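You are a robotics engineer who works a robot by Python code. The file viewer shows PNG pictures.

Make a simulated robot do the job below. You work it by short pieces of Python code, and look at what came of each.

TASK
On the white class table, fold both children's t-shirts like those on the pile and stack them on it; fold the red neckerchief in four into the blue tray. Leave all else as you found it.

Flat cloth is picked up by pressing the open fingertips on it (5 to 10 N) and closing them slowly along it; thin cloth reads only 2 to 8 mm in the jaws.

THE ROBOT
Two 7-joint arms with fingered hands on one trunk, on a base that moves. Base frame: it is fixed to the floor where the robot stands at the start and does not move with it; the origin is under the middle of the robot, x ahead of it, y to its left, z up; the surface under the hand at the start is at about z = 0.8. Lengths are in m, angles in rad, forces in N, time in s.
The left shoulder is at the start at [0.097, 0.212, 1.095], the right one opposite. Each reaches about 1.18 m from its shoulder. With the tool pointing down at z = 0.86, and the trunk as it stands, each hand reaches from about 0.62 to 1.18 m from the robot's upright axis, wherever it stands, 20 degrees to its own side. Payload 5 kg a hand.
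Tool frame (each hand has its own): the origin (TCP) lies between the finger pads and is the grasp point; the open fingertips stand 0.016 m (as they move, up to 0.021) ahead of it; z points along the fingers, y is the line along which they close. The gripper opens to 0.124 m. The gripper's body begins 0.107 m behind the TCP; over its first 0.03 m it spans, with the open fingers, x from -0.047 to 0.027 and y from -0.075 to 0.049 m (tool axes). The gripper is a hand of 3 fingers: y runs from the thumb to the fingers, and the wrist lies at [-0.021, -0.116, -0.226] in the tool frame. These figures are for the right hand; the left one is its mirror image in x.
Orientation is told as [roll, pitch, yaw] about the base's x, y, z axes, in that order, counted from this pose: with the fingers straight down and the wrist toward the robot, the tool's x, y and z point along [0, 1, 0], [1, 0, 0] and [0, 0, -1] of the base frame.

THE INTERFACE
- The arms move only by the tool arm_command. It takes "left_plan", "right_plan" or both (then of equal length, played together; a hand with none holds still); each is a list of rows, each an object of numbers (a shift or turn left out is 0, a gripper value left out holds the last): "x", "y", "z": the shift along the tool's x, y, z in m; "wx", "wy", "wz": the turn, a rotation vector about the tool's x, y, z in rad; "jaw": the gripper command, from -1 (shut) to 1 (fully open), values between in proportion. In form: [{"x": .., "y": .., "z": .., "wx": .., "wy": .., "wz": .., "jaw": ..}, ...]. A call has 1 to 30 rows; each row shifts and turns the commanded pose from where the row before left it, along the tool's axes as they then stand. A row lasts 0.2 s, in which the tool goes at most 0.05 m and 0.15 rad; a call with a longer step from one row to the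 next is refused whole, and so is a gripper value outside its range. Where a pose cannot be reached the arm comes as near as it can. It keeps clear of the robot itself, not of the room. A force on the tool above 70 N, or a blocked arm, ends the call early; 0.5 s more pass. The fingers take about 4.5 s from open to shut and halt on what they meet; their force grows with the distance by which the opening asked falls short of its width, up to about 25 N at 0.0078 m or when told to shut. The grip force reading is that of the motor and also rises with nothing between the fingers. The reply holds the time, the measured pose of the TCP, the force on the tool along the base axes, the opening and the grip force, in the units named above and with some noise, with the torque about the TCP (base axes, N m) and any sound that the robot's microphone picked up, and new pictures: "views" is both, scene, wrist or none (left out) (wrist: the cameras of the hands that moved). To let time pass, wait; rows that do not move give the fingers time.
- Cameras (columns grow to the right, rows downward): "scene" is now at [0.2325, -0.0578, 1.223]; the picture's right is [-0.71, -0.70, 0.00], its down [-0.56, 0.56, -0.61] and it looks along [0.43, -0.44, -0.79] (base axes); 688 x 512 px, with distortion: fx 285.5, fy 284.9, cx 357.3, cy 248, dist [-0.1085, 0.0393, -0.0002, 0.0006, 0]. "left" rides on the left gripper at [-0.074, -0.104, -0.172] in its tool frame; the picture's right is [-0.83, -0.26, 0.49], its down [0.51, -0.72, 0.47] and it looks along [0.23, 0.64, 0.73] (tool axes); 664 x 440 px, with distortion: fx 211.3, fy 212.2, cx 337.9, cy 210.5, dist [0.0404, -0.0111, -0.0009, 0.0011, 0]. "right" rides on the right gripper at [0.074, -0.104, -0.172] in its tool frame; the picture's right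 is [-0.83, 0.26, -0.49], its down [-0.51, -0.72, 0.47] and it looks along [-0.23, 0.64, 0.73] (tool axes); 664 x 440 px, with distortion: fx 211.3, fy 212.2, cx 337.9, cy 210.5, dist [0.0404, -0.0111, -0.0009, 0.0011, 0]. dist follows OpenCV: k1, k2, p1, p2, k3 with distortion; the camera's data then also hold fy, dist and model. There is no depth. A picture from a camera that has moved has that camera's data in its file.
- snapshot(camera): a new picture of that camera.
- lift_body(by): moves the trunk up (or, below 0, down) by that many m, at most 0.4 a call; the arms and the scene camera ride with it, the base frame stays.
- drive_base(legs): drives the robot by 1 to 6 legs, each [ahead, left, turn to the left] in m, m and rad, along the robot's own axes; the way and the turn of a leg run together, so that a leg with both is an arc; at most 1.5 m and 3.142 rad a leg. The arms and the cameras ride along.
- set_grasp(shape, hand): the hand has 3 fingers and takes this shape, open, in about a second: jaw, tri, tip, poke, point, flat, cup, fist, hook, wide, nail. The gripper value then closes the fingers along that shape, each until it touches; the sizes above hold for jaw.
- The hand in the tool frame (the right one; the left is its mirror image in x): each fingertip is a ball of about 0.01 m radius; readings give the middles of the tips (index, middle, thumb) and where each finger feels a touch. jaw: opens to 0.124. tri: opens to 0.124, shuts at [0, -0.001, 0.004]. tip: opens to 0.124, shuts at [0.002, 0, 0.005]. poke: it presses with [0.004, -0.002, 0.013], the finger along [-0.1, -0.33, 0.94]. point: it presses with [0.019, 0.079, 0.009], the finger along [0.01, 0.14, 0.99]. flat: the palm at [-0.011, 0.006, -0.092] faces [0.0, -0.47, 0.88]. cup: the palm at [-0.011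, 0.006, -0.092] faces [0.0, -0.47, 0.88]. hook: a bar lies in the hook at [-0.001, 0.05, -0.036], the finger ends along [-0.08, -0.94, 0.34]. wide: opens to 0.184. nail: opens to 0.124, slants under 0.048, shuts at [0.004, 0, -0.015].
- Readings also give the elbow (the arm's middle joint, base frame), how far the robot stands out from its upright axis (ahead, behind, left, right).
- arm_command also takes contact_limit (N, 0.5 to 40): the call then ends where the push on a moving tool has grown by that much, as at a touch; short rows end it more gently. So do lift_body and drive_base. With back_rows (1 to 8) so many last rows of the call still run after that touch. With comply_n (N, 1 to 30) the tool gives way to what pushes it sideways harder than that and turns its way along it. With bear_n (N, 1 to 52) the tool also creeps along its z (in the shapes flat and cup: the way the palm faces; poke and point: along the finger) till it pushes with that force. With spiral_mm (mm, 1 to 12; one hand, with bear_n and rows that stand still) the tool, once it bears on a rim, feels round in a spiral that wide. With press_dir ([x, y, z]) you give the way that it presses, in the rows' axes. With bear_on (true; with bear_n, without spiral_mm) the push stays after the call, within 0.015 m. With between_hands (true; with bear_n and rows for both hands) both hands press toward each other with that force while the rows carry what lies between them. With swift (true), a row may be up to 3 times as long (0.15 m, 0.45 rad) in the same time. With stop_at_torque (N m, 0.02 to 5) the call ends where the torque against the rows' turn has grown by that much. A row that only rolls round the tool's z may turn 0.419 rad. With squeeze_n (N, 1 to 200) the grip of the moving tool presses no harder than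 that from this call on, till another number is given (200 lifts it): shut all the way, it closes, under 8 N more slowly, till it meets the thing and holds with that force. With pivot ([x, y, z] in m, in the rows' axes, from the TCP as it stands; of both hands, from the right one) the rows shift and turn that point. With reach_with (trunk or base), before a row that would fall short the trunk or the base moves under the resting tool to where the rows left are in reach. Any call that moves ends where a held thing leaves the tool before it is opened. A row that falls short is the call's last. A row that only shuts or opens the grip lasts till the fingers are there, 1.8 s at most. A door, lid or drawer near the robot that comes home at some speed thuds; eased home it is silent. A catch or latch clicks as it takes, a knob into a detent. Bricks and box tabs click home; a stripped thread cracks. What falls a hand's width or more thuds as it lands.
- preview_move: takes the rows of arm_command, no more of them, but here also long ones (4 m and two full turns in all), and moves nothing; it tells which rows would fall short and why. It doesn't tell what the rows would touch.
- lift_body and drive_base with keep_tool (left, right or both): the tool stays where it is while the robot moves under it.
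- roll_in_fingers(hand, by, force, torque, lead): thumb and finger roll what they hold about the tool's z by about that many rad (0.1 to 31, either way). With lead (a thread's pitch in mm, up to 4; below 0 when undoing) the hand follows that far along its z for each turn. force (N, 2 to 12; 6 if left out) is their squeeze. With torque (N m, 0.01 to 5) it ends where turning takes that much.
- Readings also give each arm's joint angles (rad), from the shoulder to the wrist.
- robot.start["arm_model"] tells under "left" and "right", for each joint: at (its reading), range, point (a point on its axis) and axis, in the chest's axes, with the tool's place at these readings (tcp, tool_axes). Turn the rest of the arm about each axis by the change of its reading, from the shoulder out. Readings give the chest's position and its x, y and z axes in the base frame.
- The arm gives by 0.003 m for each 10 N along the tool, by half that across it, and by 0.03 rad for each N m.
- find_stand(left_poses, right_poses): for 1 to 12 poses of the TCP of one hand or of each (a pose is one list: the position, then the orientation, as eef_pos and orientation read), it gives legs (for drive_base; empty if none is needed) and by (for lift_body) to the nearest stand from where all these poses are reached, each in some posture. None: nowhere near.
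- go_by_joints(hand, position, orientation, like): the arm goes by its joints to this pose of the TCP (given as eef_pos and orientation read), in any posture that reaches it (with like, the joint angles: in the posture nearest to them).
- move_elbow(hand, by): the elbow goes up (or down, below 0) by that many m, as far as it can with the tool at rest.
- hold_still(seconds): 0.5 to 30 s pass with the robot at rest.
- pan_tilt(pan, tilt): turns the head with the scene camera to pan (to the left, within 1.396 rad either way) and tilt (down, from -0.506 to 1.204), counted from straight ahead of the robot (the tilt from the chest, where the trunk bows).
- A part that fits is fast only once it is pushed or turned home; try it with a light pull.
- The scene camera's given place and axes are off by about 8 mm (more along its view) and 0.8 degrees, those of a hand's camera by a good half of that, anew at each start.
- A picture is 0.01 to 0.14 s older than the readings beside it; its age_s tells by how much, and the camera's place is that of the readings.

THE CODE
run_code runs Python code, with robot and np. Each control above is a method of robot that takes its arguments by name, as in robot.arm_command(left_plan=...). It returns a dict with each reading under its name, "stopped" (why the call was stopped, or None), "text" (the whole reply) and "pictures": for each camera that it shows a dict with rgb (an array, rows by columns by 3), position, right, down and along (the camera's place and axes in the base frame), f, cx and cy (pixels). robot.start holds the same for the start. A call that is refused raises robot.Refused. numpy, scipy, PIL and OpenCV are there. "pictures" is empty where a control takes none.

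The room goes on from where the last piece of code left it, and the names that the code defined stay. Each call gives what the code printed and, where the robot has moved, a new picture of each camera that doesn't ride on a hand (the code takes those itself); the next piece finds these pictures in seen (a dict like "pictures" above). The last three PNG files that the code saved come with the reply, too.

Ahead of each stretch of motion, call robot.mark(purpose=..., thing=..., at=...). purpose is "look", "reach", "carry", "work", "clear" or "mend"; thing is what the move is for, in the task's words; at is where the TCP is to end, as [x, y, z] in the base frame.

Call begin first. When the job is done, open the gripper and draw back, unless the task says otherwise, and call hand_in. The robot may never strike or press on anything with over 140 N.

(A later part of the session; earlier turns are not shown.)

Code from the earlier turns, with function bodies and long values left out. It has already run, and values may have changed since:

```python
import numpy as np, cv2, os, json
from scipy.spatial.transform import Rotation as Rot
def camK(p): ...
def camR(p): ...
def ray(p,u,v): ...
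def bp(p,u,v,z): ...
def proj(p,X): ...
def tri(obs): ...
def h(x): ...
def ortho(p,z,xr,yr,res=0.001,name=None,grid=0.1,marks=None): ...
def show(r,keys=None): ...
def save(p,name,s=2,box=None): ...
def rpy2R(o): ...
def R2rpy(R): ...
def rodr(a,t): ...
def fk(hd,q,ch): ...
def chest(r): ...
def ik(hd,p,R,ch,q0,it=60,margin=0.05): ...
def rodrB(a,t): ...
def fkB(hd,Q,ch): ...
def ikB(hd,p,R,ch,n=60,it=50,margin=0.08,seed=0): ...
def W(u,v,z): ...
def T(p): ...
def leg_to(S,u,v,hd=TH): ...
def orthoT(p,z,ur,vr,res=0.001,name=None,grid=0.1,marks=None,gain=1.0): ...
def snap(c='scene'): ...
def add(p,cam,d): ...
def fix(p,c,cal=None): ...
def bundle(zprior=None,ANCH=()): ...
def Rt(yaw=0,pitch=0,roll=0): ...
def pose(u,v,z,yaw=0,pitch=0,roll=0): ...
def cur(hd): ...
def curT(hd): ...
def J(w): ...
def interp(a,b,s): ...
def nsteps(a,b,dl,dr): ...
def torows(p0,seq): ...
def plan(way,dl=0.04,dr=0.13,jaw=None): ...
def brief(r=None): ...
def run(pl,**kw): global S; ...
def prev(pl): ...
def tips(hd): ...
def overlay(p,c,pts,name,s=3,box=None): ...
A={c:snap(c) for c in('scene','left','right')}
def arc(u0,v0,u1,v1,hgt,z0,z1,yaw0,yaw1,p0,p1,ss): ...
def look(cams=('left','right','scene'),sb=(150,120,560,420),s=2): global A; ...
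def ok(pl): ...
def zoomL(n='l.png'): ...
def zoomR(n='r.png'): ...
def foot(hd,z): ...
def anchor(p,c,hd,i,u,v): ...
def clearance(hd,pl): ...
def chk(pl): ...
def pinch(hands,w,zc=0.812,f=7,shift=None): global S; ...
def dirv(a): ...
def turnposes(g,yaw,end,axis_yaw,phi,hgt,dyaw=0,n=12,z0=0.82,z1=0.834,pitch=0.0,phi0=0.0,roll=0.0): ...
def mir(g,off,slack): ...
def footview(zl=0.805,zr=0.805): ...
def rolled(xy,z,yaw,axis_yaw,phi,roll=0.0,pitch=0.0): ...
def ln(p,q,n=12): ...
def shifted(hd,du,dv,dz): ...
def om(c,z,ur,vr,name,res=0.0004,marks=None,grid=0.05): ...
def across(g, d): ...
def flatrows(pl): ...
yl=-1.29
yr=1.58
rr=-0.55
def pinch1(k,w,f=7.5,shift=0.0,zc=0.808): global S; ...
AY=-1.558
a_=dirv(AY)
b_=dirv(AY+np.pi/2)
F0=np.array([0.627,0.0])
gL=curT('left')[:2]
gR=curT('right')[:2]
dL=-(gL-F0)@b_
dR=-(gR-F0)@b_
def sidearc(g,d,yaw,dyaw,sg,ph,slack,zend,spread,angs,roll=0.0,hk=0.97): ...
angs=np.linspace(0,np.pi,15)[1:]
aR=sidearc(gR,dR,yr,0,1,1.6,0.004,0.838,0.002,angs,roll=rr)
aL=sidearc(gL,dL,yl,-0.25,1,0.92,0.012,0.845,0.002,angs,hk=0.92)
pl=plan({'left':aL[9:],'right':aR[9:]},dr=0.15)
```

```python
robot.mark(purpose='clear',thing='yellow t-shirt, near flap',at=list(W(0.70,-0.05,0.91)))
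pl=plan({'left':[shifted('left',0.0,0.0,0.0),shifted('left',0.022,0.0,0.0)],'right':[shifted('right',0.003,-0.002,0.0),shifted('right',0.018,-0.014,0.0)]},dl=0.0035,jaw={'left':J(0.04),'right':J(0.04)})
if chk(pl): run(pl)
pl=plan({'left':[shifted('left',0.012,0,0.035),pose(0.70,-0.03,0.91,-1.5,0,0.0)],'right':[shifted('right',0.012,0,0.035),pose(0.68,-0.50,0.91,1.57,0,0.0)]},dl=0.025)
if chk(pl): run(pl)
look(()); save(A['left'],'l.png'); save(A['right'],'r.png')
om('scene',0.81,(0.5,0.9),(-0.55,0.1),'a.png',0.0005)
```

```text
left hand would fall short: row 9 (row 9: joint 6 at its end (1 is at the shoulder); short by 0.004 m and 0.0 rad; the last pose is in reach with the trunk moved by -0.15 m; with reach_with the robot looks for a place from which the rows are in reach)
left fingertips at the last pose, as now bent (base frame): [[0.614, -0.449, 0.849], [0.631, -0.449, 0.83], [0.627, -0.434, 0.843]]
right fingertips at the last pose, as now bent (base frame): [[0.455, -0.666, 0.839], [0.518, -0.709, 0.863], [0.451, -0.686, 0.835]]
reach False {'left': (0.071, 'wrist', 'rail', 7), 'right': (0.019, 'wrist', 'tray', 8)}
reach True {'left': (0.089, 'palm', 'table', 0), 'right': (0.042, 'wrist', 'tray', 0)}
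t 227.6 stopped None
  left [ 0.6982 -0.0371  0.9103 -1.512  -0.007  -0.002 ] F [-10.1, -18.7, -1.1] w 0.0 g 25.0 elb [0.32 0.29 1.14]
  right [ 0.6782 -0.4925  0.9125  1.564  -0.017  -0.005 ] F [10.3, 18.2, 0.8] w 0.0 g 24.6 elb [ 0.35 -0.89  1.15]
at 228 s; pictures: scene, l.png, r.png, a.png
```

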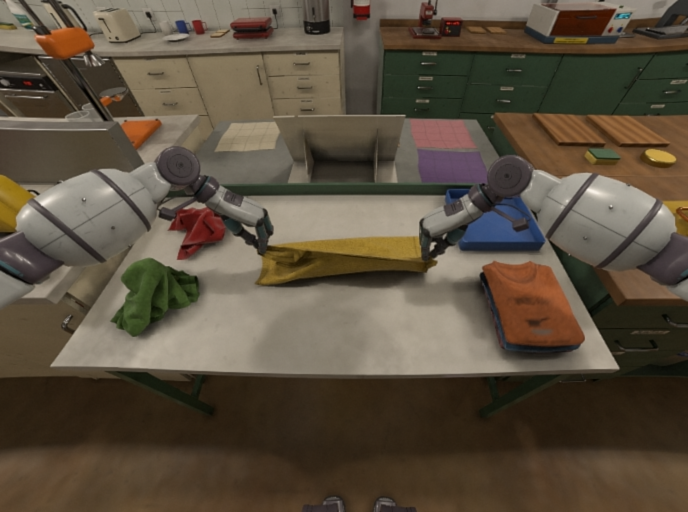

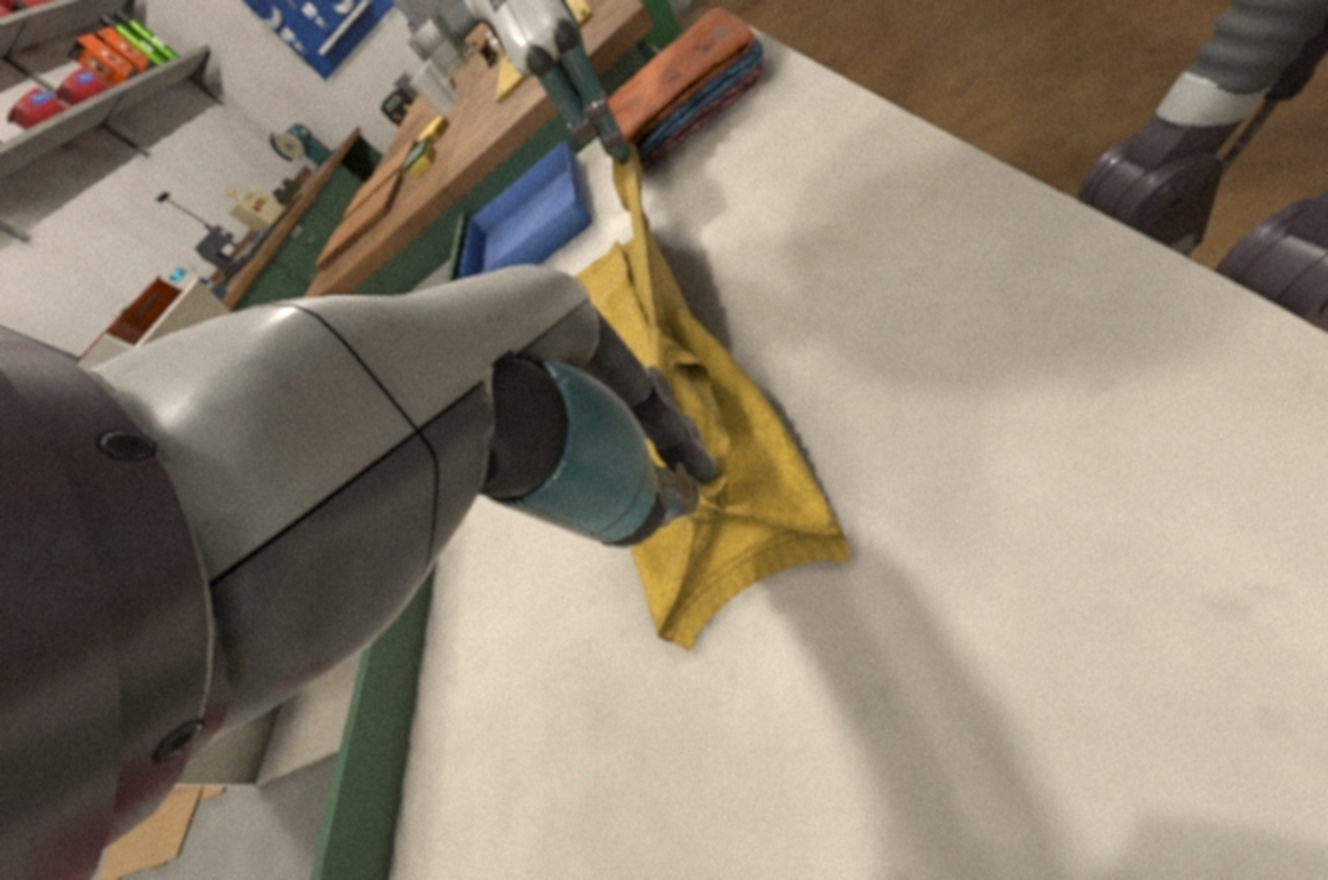

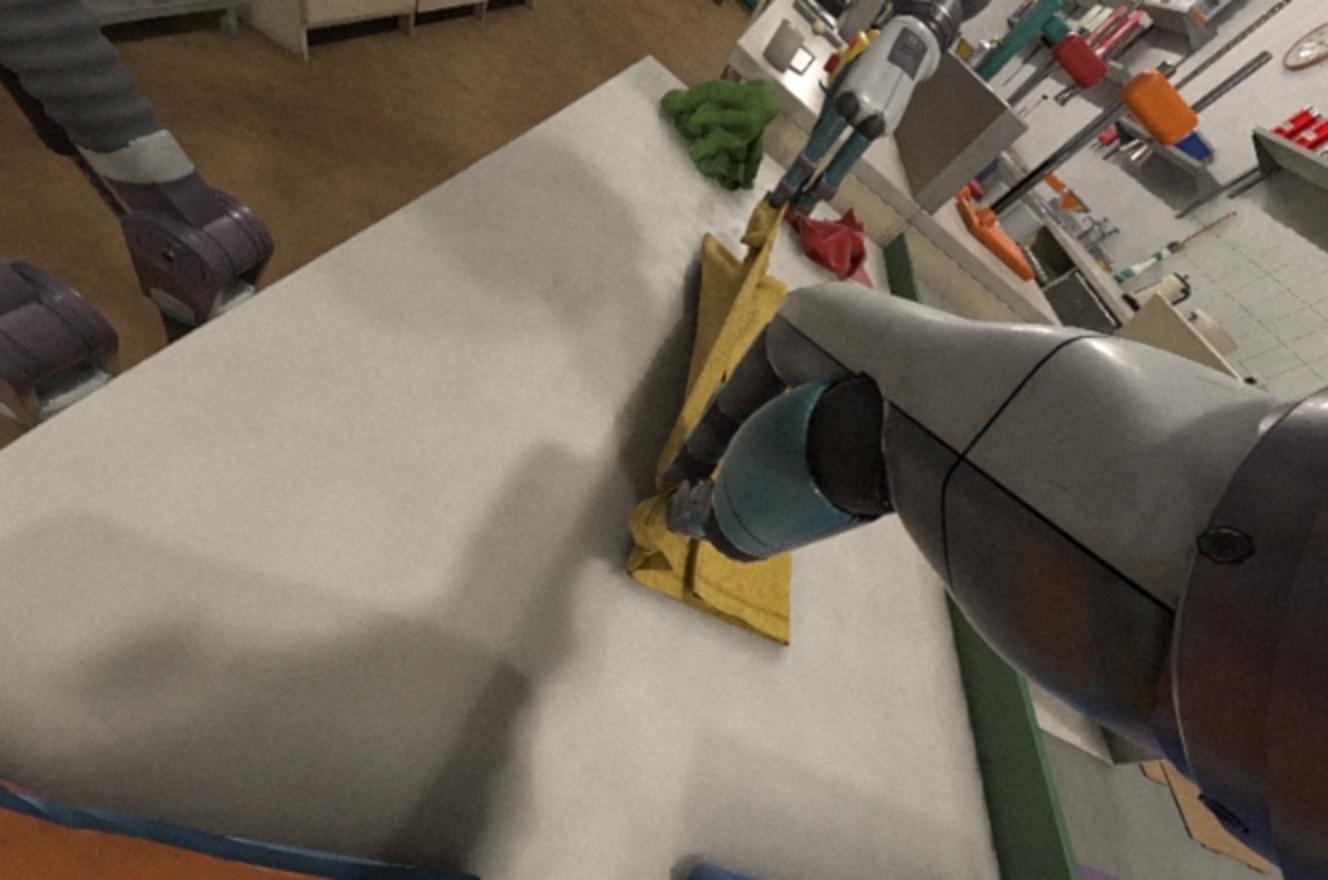

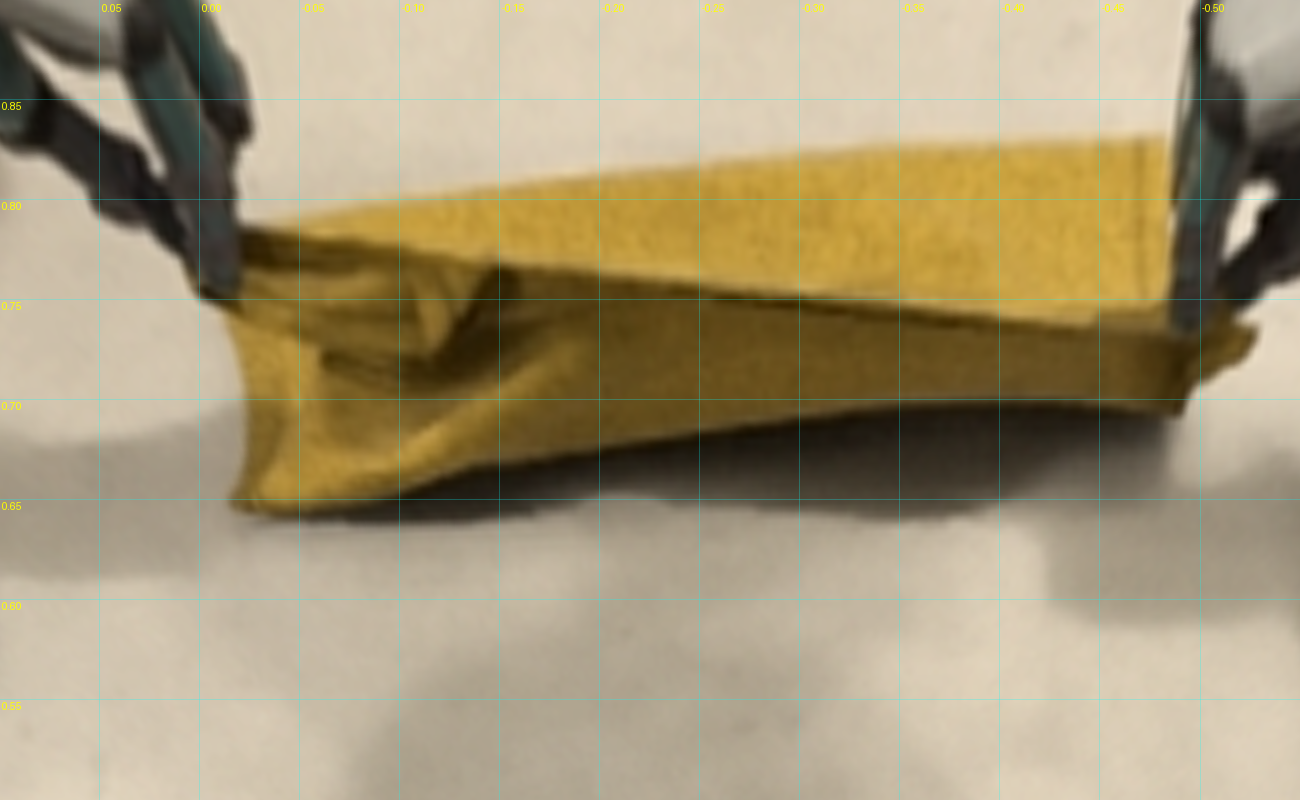

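```python
def go(way,dl=0.04,dr=0.13,jaw=None,**kw):
    pl=plan(way,dl=dl,dr=dr,jaw=jaw)
    if not chk(pl): raise RuntimeError('check failed, nothing moved')
    return run(pl,**kw)
robot.mark(purpose='mend',thing='yellow t-shirt: lay the near flap again',at=list(W(0.72,-0.16,0.845)))
AY=-1.482; a_=dirv(AY); b_=dirv(AY+np.pi/2); F0=np.array([0.611,-0.046])
gL=F0+a_*0.125-b_*0.117; gR=F0+a_*0.395-b_*0.055
go({'left':[rolled((0.66,-0.15),0.915,-1.4,AY,-0.2),rolled(across(gL,-0.05),0.905,-1.3,AY,-0.25)],
    'right':[rolled((0.675,-0.445),0.885,1.62,AY,-0.55,-0.55),rolled(across(gR,-0.03),0.855,1.66,AY,-0.45,-0.55)]},dl=0.02)
look(()); save(A['left'],'l.png'); save(A['right'],'r.png')
om('scene',0.81,(0.5,0.9),(-0.55,0.1),'a.png',0.0005,marks=ln(F0,F0+a_*0.49))
```

```text
reach True {'left': (0.18, 'palm', 'table', 10), 'right': (0.132, 'palm', 'table', 10)}
t 231.8 stopped None
  left [ 0.5739 -0.1685  0.9052 -1.295   0.049  -0.251 ] F [0.1, -0.4, -0.1] w 0.0 g 24.8 elb [0.32 0.28 1.12]
  right [ 0.616  -0.451   0.8519  1.665   0.019  -0.094 ] F [0.1, -0.1, 0.4] w 0.0 g 11.3 elb [ 0.33 -0.89  1.12]
at 232 s; pictures: scene, l.png, r.png, a.png
```

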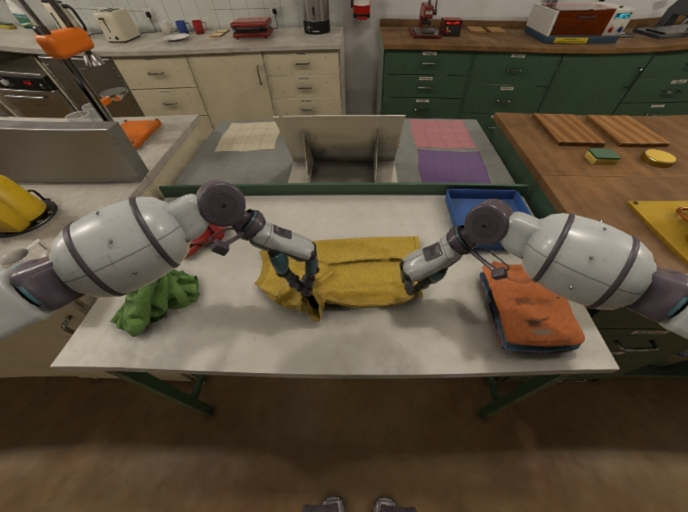

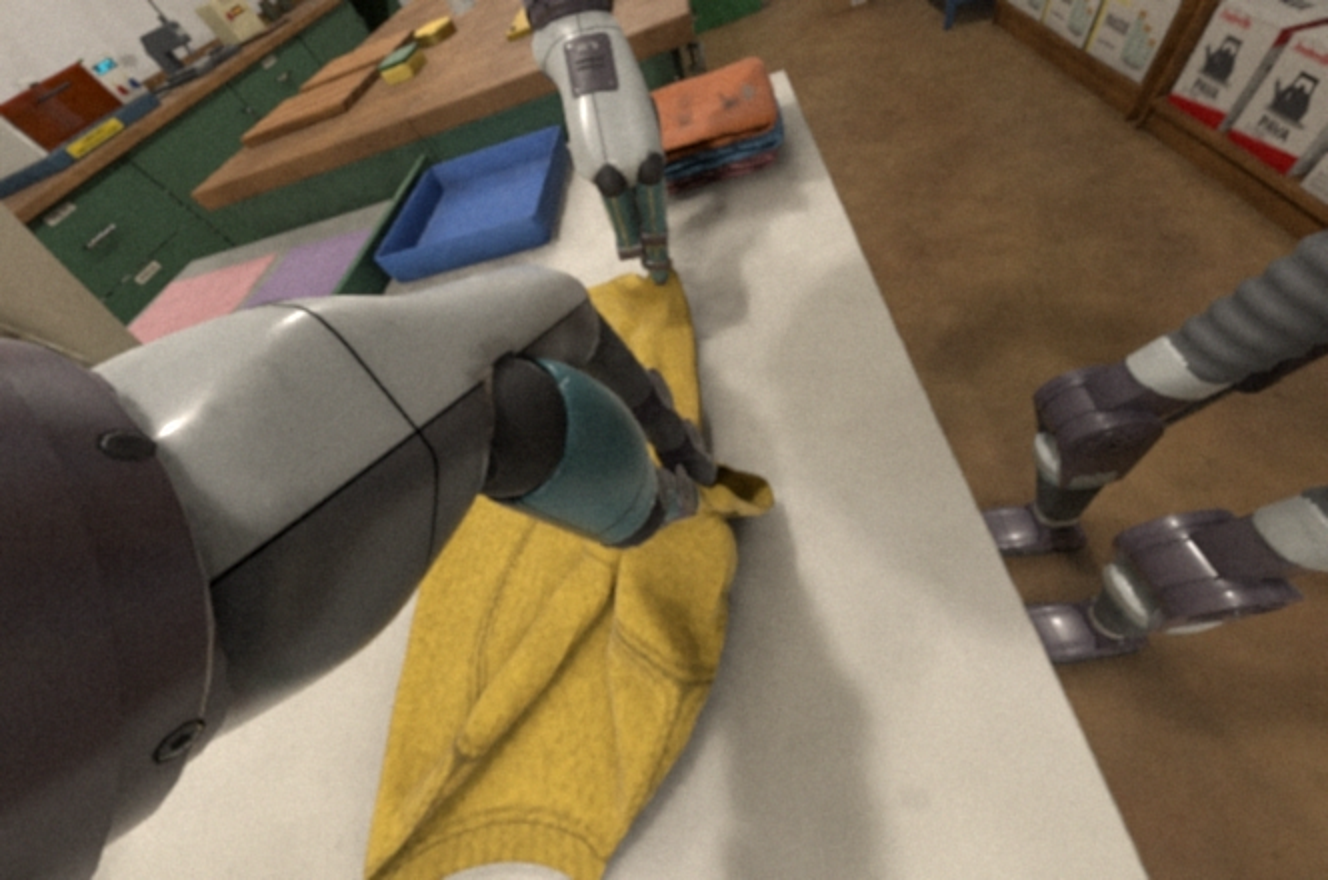

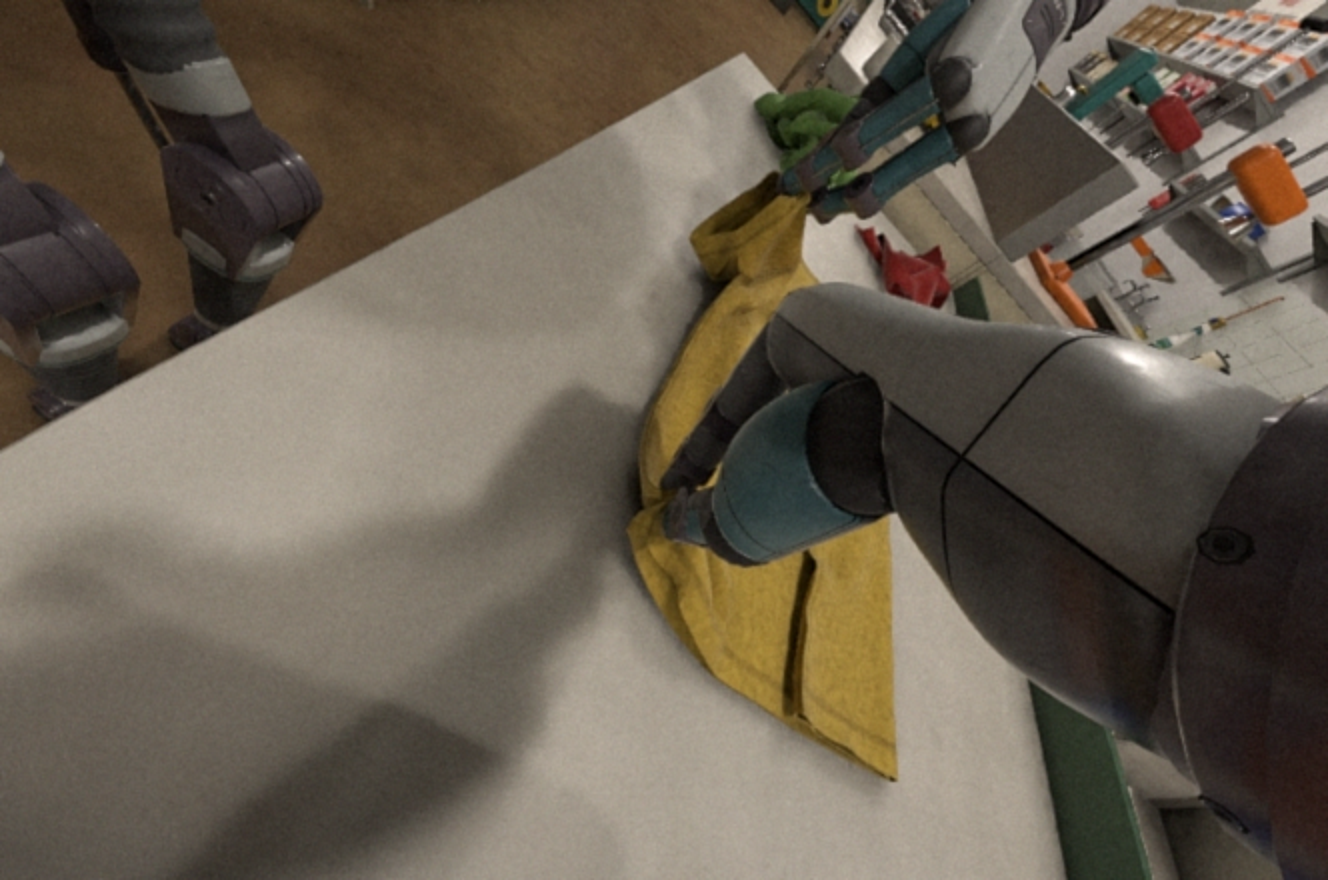

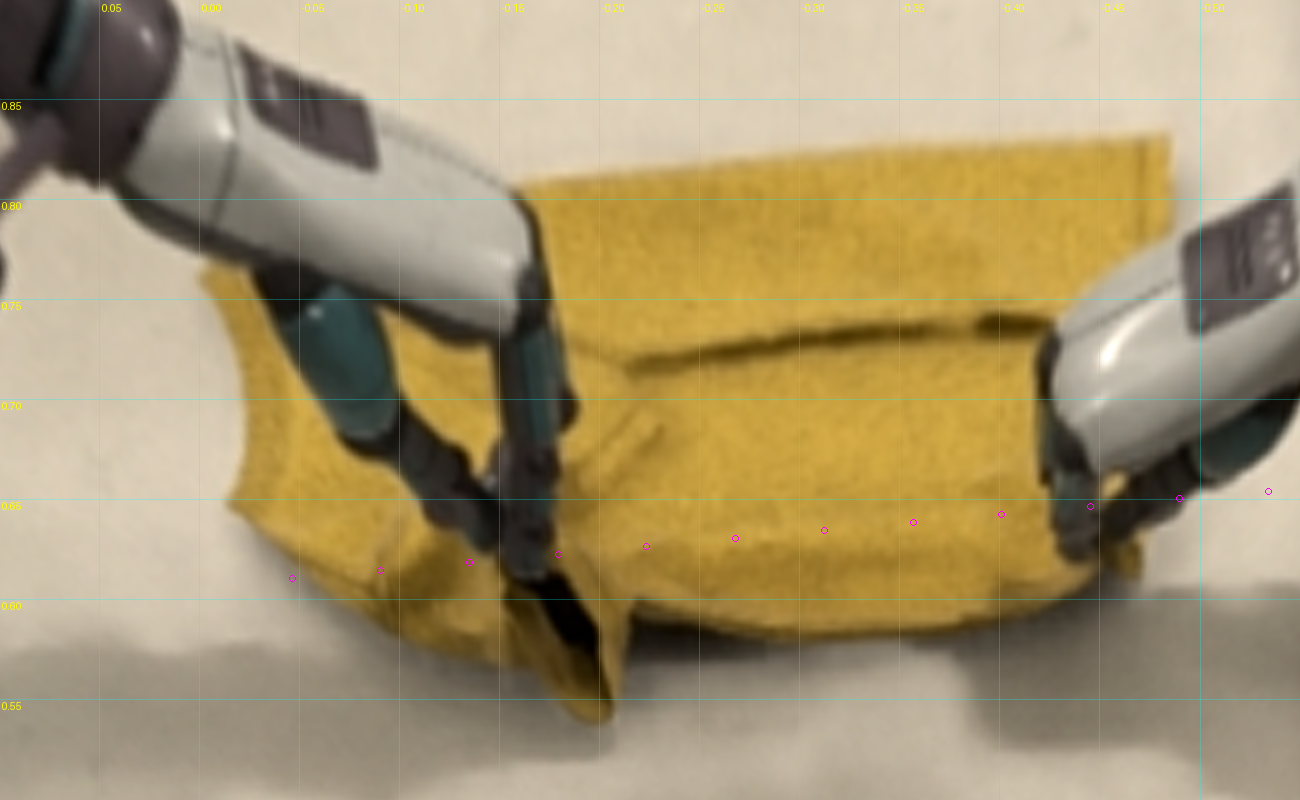

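```python
import inspect
print(curT('left'),curT('right'))
look(['scene','left','right'])
```

```text
[ 0.57387422 -0.16845541  0.9052     -1.295       0.049      -0.251     ] [ 0.61603262 -0.45102497  0.8519      1.665       0.019      -0.094     ]
at 232 s; pictures: l.png, r.png, a.png
```

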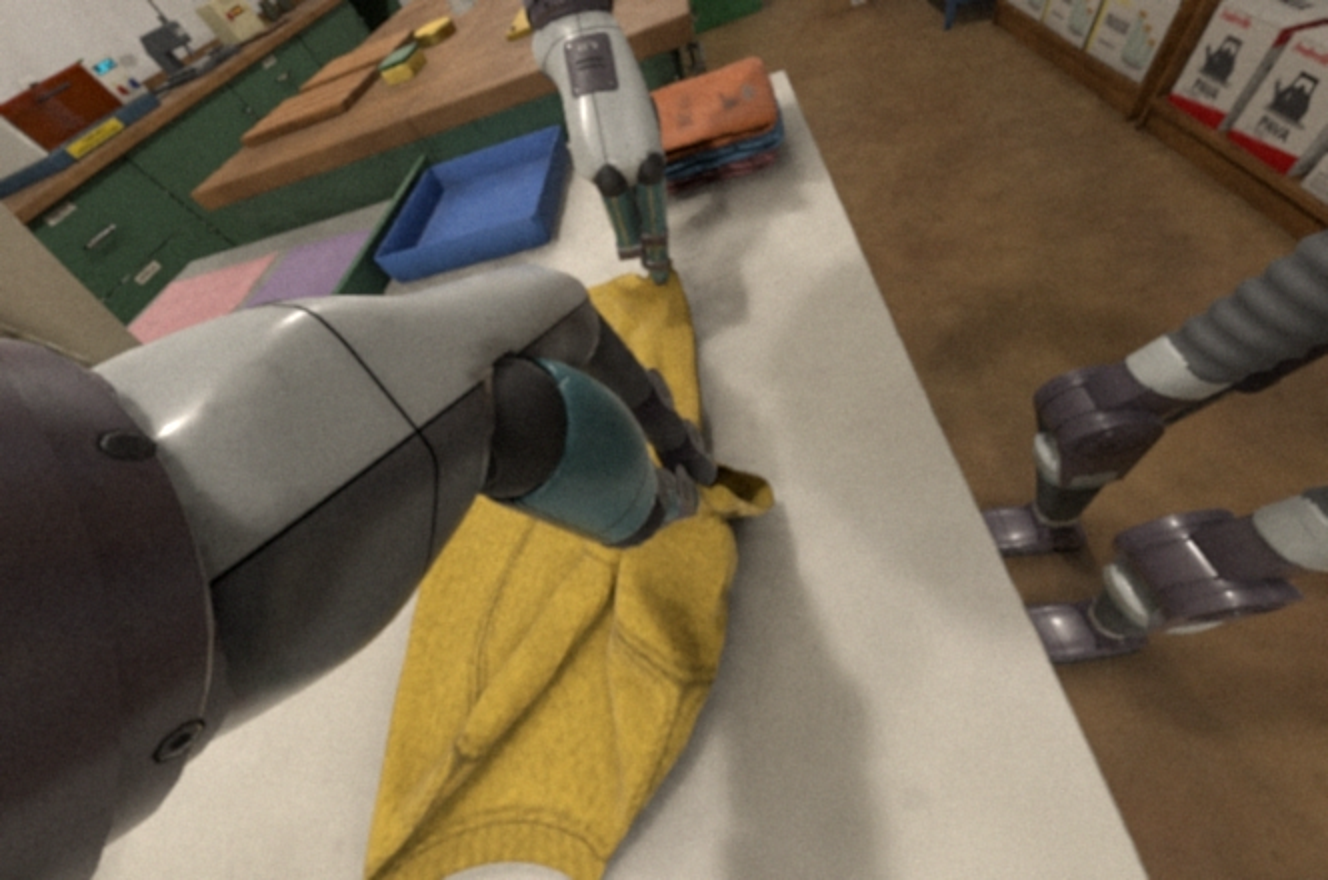

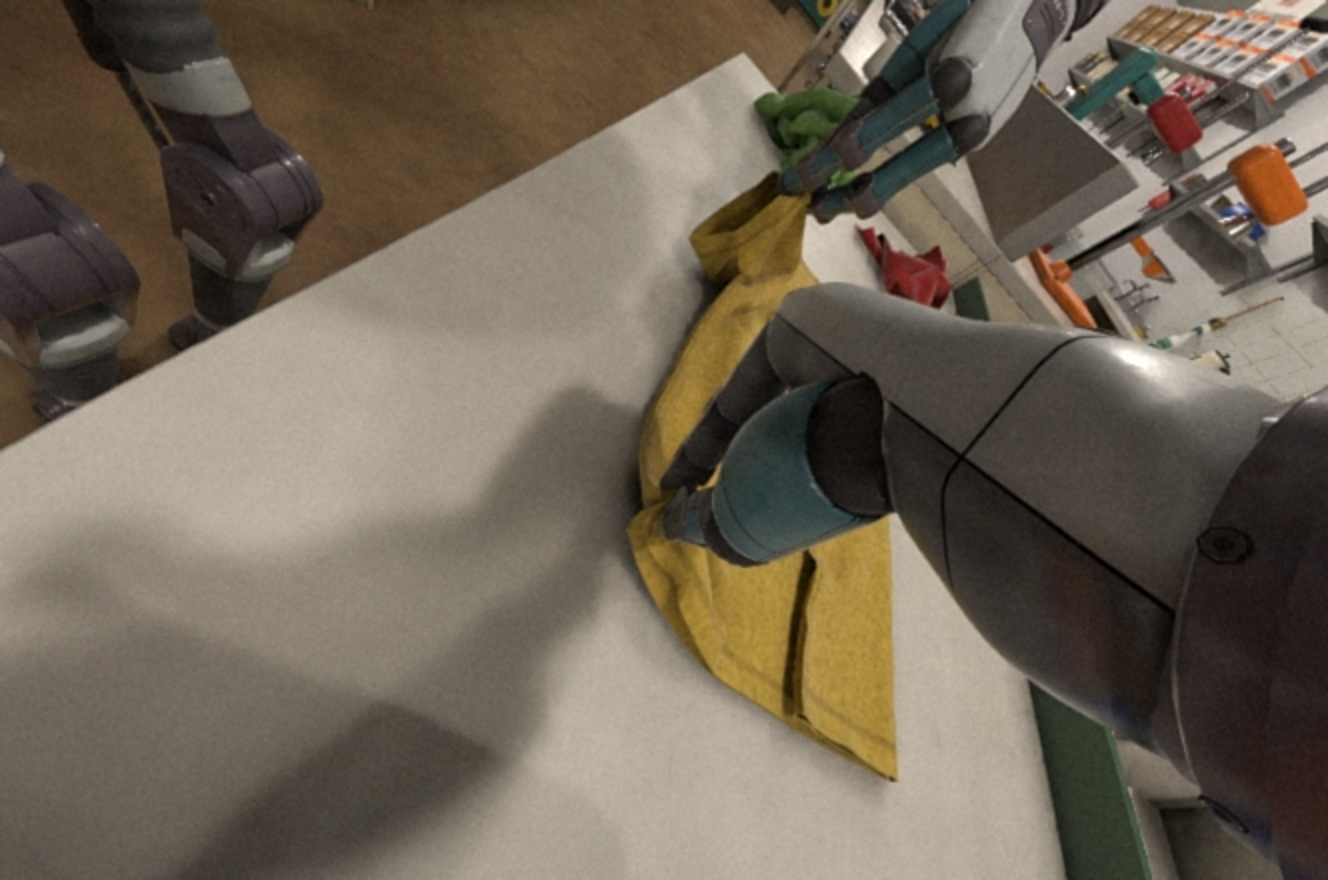

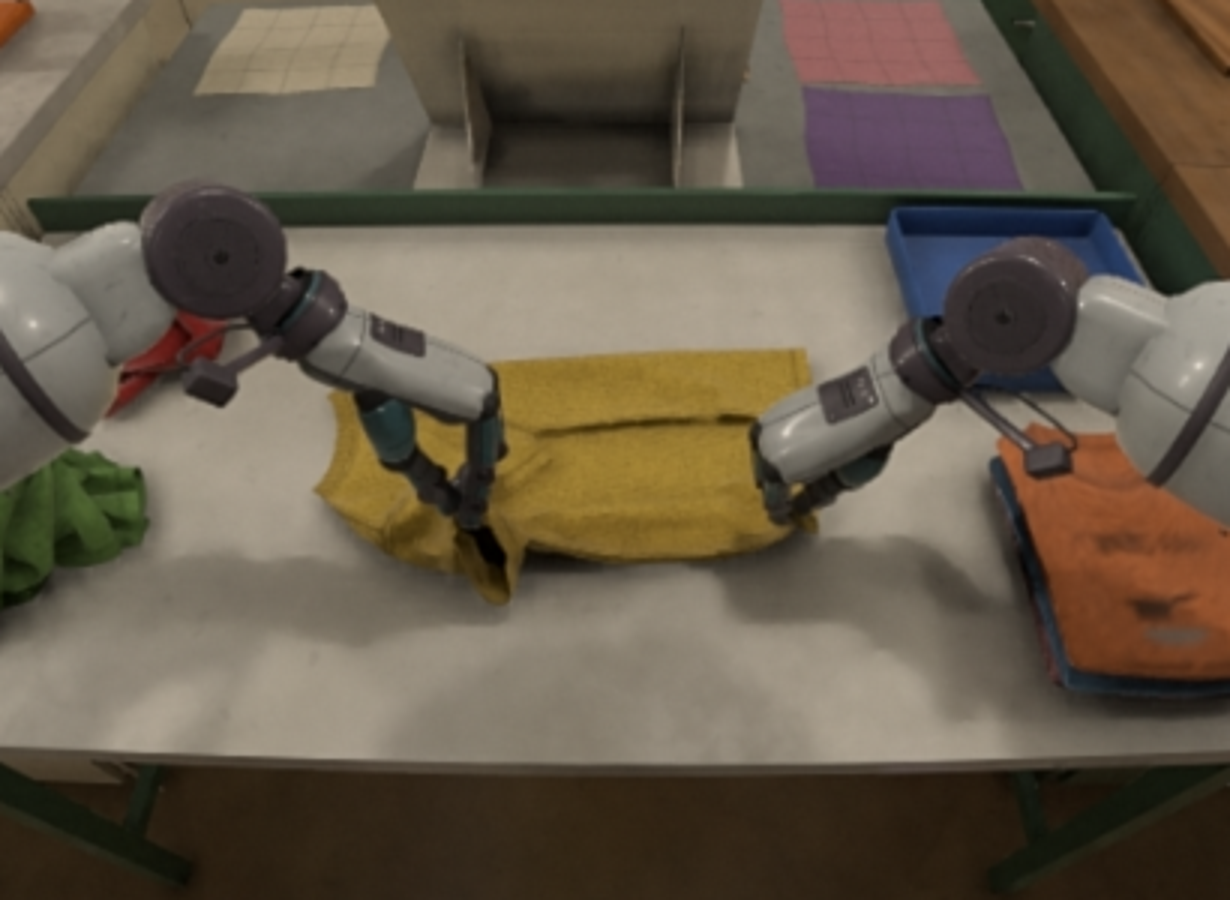

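```python
print(a_,b_,F0,gL,gR,AY)
for n in ['dL','dR','yl','yr','angs']:
    print(n, globals().get(n))
om('scene',0.806,(0.42,0.95),(-0.6,0.1),'o.png',0.0006,marks=[gL,gR,F0])
wl=sidearc(gL,dL,yl,-0.25,1,0.92,0.025,0.845,0.002,angs,hk=0.92)
wr=sidearc(gR,dR,yr,0,1,1.6,0.004,0.838,0.002,angs,roll=-0.55)
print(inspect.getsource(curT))
for p,q in zip(wl,wr): print(T(p[0]).round(3),T(q[0]).round(3), np.linalg.norm(p[0]-q[0]).round(3), Rot.from_matrix(cur('left')[1].T@p[1]).magnitude().round(2),Rot.from_matrix(cur('right')[1].T@q[1]).magnitude().round(2))
```

```text
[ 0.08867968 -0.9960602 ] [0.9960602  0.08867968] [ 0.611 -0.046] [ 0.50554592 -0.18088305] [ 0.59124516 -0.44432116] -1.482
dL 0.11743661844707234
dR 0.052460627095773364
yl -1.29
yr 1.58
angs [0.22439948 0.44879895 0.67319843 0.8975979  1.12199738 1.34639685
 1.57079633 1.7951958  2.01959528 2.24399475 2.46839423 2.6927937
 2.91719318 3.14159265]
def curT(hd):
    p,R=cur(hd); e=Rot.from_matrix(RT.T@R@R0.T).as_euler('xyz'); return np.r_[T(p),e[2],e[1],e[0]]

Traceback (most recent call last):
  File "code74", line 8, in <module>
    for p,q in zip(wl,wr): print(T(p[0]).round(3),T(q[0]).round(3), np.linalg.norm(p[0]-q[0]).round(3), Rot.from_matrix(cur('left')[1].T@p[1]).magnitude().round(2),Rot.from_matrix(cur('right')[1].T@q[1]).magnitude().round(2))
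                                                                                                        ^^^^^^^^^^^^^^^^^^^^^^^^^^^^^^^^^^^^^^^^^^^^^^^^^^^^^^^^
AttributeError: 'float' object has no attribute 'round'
at 232 s; pictures: o.png
```

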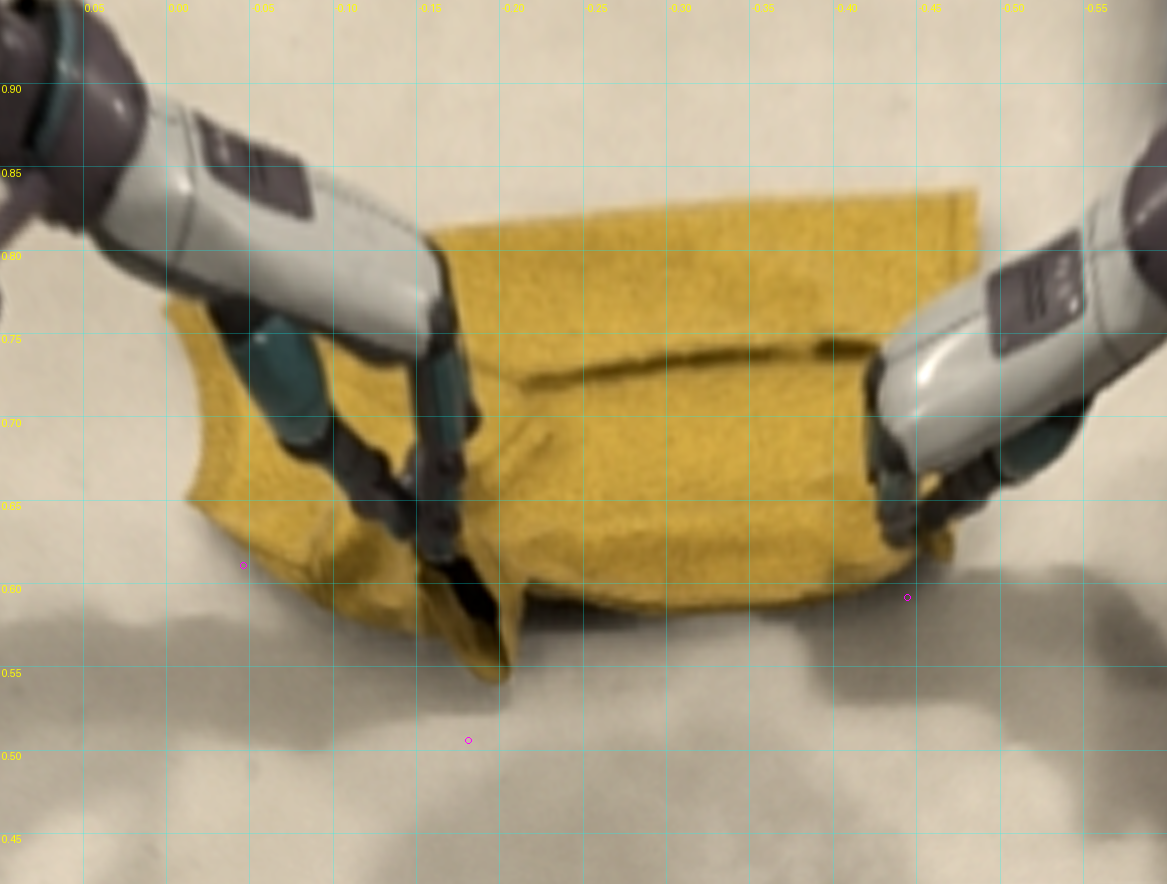

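```python
yr=1.66
wl=sidearc(gL,dL,yl,-0.25,1,0.92,0.022,0.845,0.002,angs,hk=0.92)
wr=sidearc(gR,dR,yr,0,1,1.6,0.004,0.838,0.002,angs,roll=-0.55)
for p,q in zip(wl,wr): print(T(p[0]).round(3),T(q[0]).round(3), round(float(np.linalg.norm(p[0]-q[0])),3), round(Rot.from_matrix(cur('left')[1].T@p[1]).magnitude(),2),round(Rot.from_matrix(cur('right')[1].T@q[1]).magnitude(),2))
```

```text
[ 0.508 -0.181  0.844] [ 0.595 -0.444  0.831] 0.278 0.18 0.32
[ 0.516 -0.18   0.867] [ 0.599 -0.444  0.842] 0.277 0.1 0.18
[ 0.53  -0.18   0.889] [ 0.605 -0.444  0.853] 0.277 0.06 0.05
[ 0.547 -0.178  0.907] [ 0.613 -0.444  0.861] 0.277 0.09 0.09
[ 0.569 -0.177  0.921] [ 0.623 -0.443  0.868] 0.277 0.17 0.23
[ 0.592 -0.175  0.93 ] [ 0.634 -0.442  0.873] 0.277 0.24 0.37
[ 0.617 -0.173  0.934] [ 0.645 -0.442  0.875] 0.276 0.32 0.5
[ 0.641 -0.171  0.933] [ 0.657 -0.441  0.875] 0.276 0.4 0.64
[ 0.664 -0.169  0.928] [ 0.667 -0.44   0.873] 0.276 0.48 0.78
[ 0.684 -0.167  0.917] [ 0.677 -0.439  0.869] 0.276 0.56 0.92
[ 0.7   -0.166  0.903] [ 0.685 -0.438  0.863] 0.276 0.64 1.05
[ 0.712 -0.165  0.885] [ 0.69  -0.438  0.855] 0.275 0.7 1.14
[ 0.717 -0.164  0.866] [ 0.694 -0.437  0.847] 0.275 0.7 1.14
[ 0.717 -0.164  0.845] [ 0.694 -0.437  0.838] 0.274 0.71 1.14
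at 232 s; pictures: none, as the robot has not moved
```

```python
wl=[(p+W(0,0.004,0),R) for p,R in wl]; wr=[(p+W(0,-0.006,0),R) for p,R in wr]
robot.mark(purpose='work',thing='yellow t-shirt',at=[float(x) for x in wl[-1][0]])
go({'left':wl[5:11],'right':wr[5:11]},dl=0.02,dr=0.1)
look(['scene','left','right'])
```

```text
reach True {'left': (0.135, 'palm', 'table', 13), 'right': (0.055, 'wrist', 'tray', 13)}
t 235.1 stopped None
  left [ 7.014e-01 -1.614e-01  9.035e-01 -1.487e+00 -1.000e-03 -8.660e-01] F [0.9, -0.3, -0.7] w 0.0 g 24.4 elb [0.46 0.11 1.1 ]
  right [ 0.6854 -0.4432  0.8631  1.658  -0.005   0.962 ] F [0.0, 0.8, 0.5] w 0.0 g 11.3 elb [ 0.49 -0.68  1.1 ]
at 236 s; pictures: scene, l.png, r.png, a.png
```

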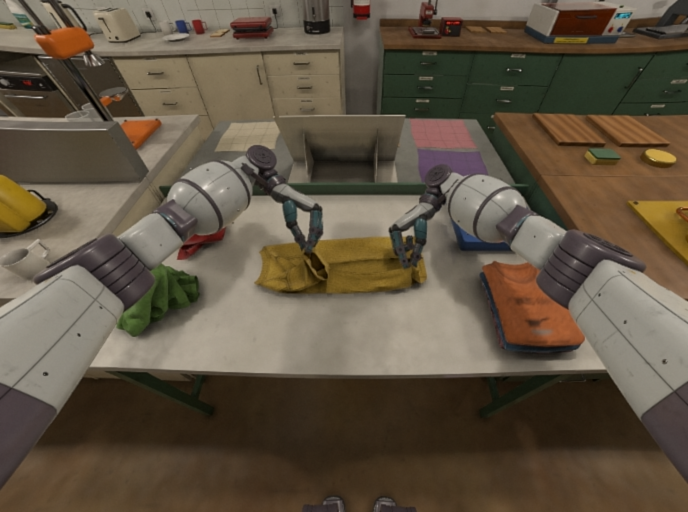

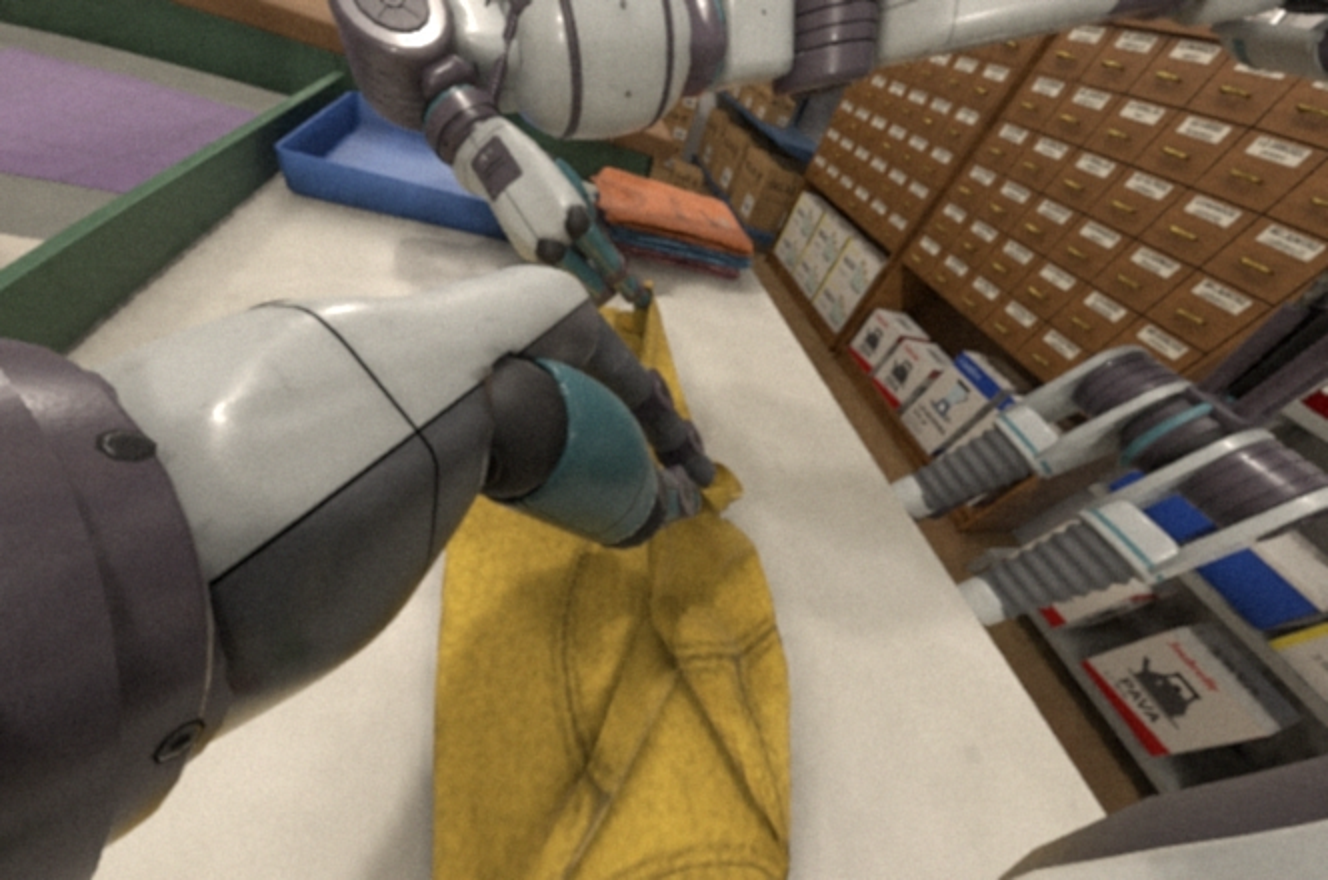

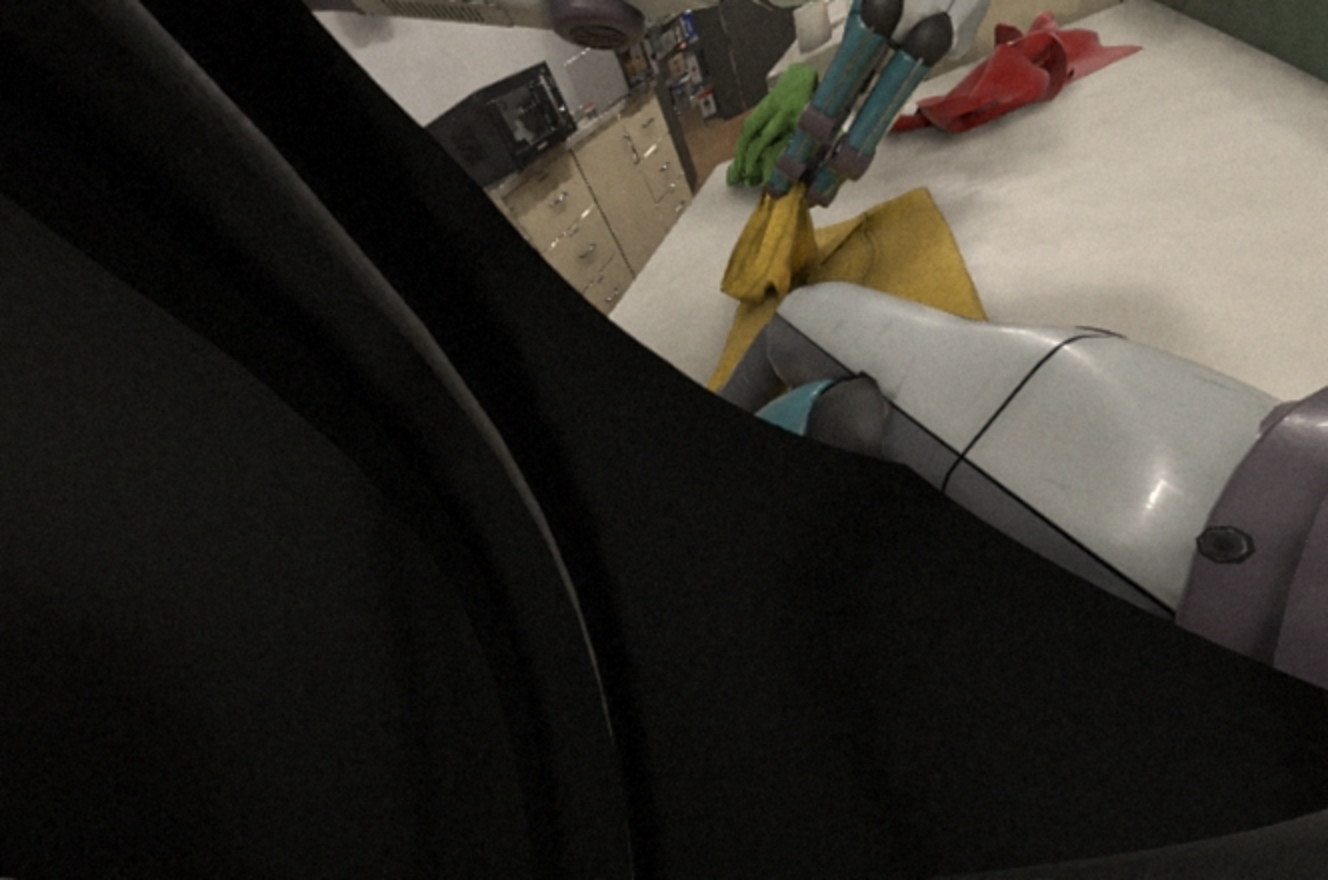

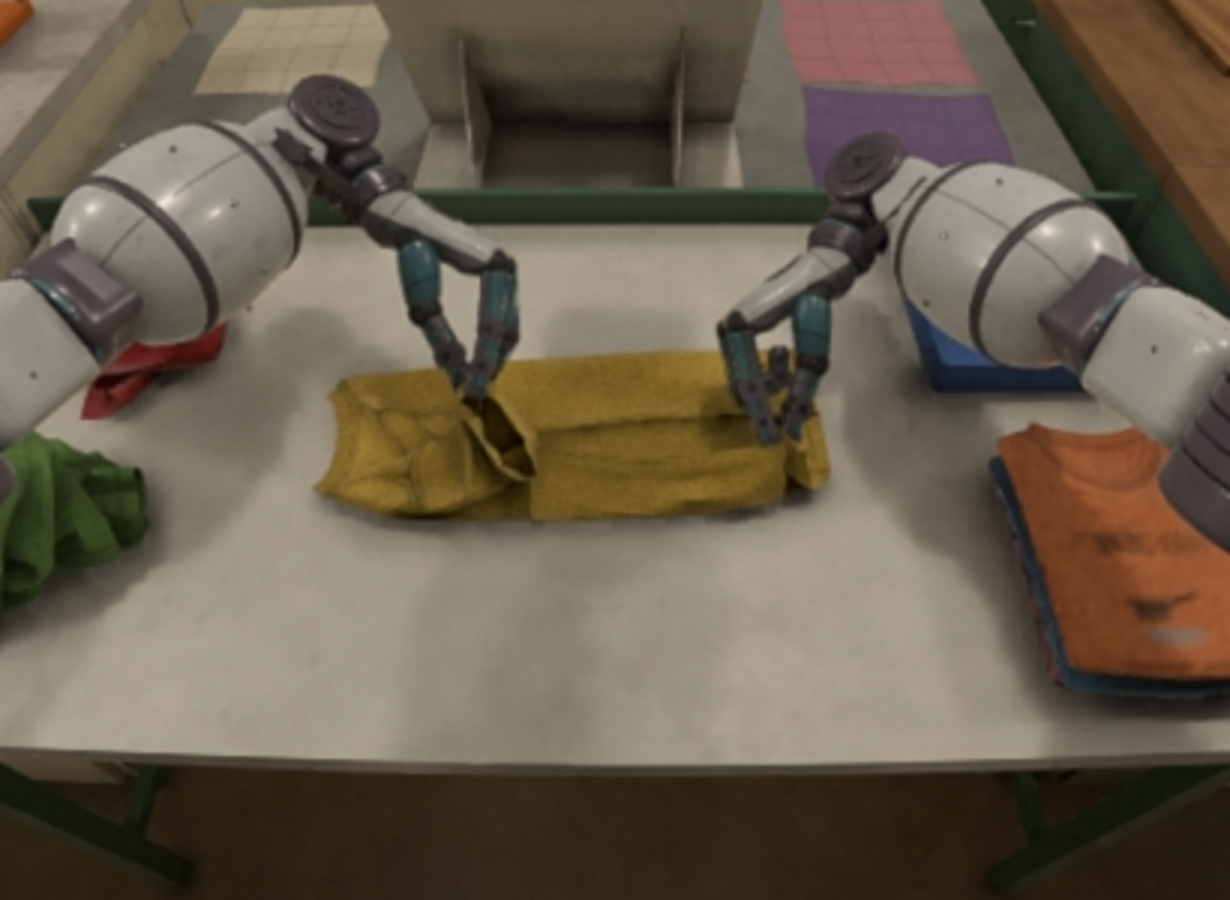

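```python
om('scene',0.808,(0.52,0.92),(-0.56,0.06),'o.png',0.0005,marks=[F0,F0+0.44*a_])
om('left',0.808,(0.52,0.92),(-0.56,0.06),'o2.png',0.0005,marks=[F0,F0+0.44*a_])
```

```text
at 236 s; pictures: o.png, o2.png
```

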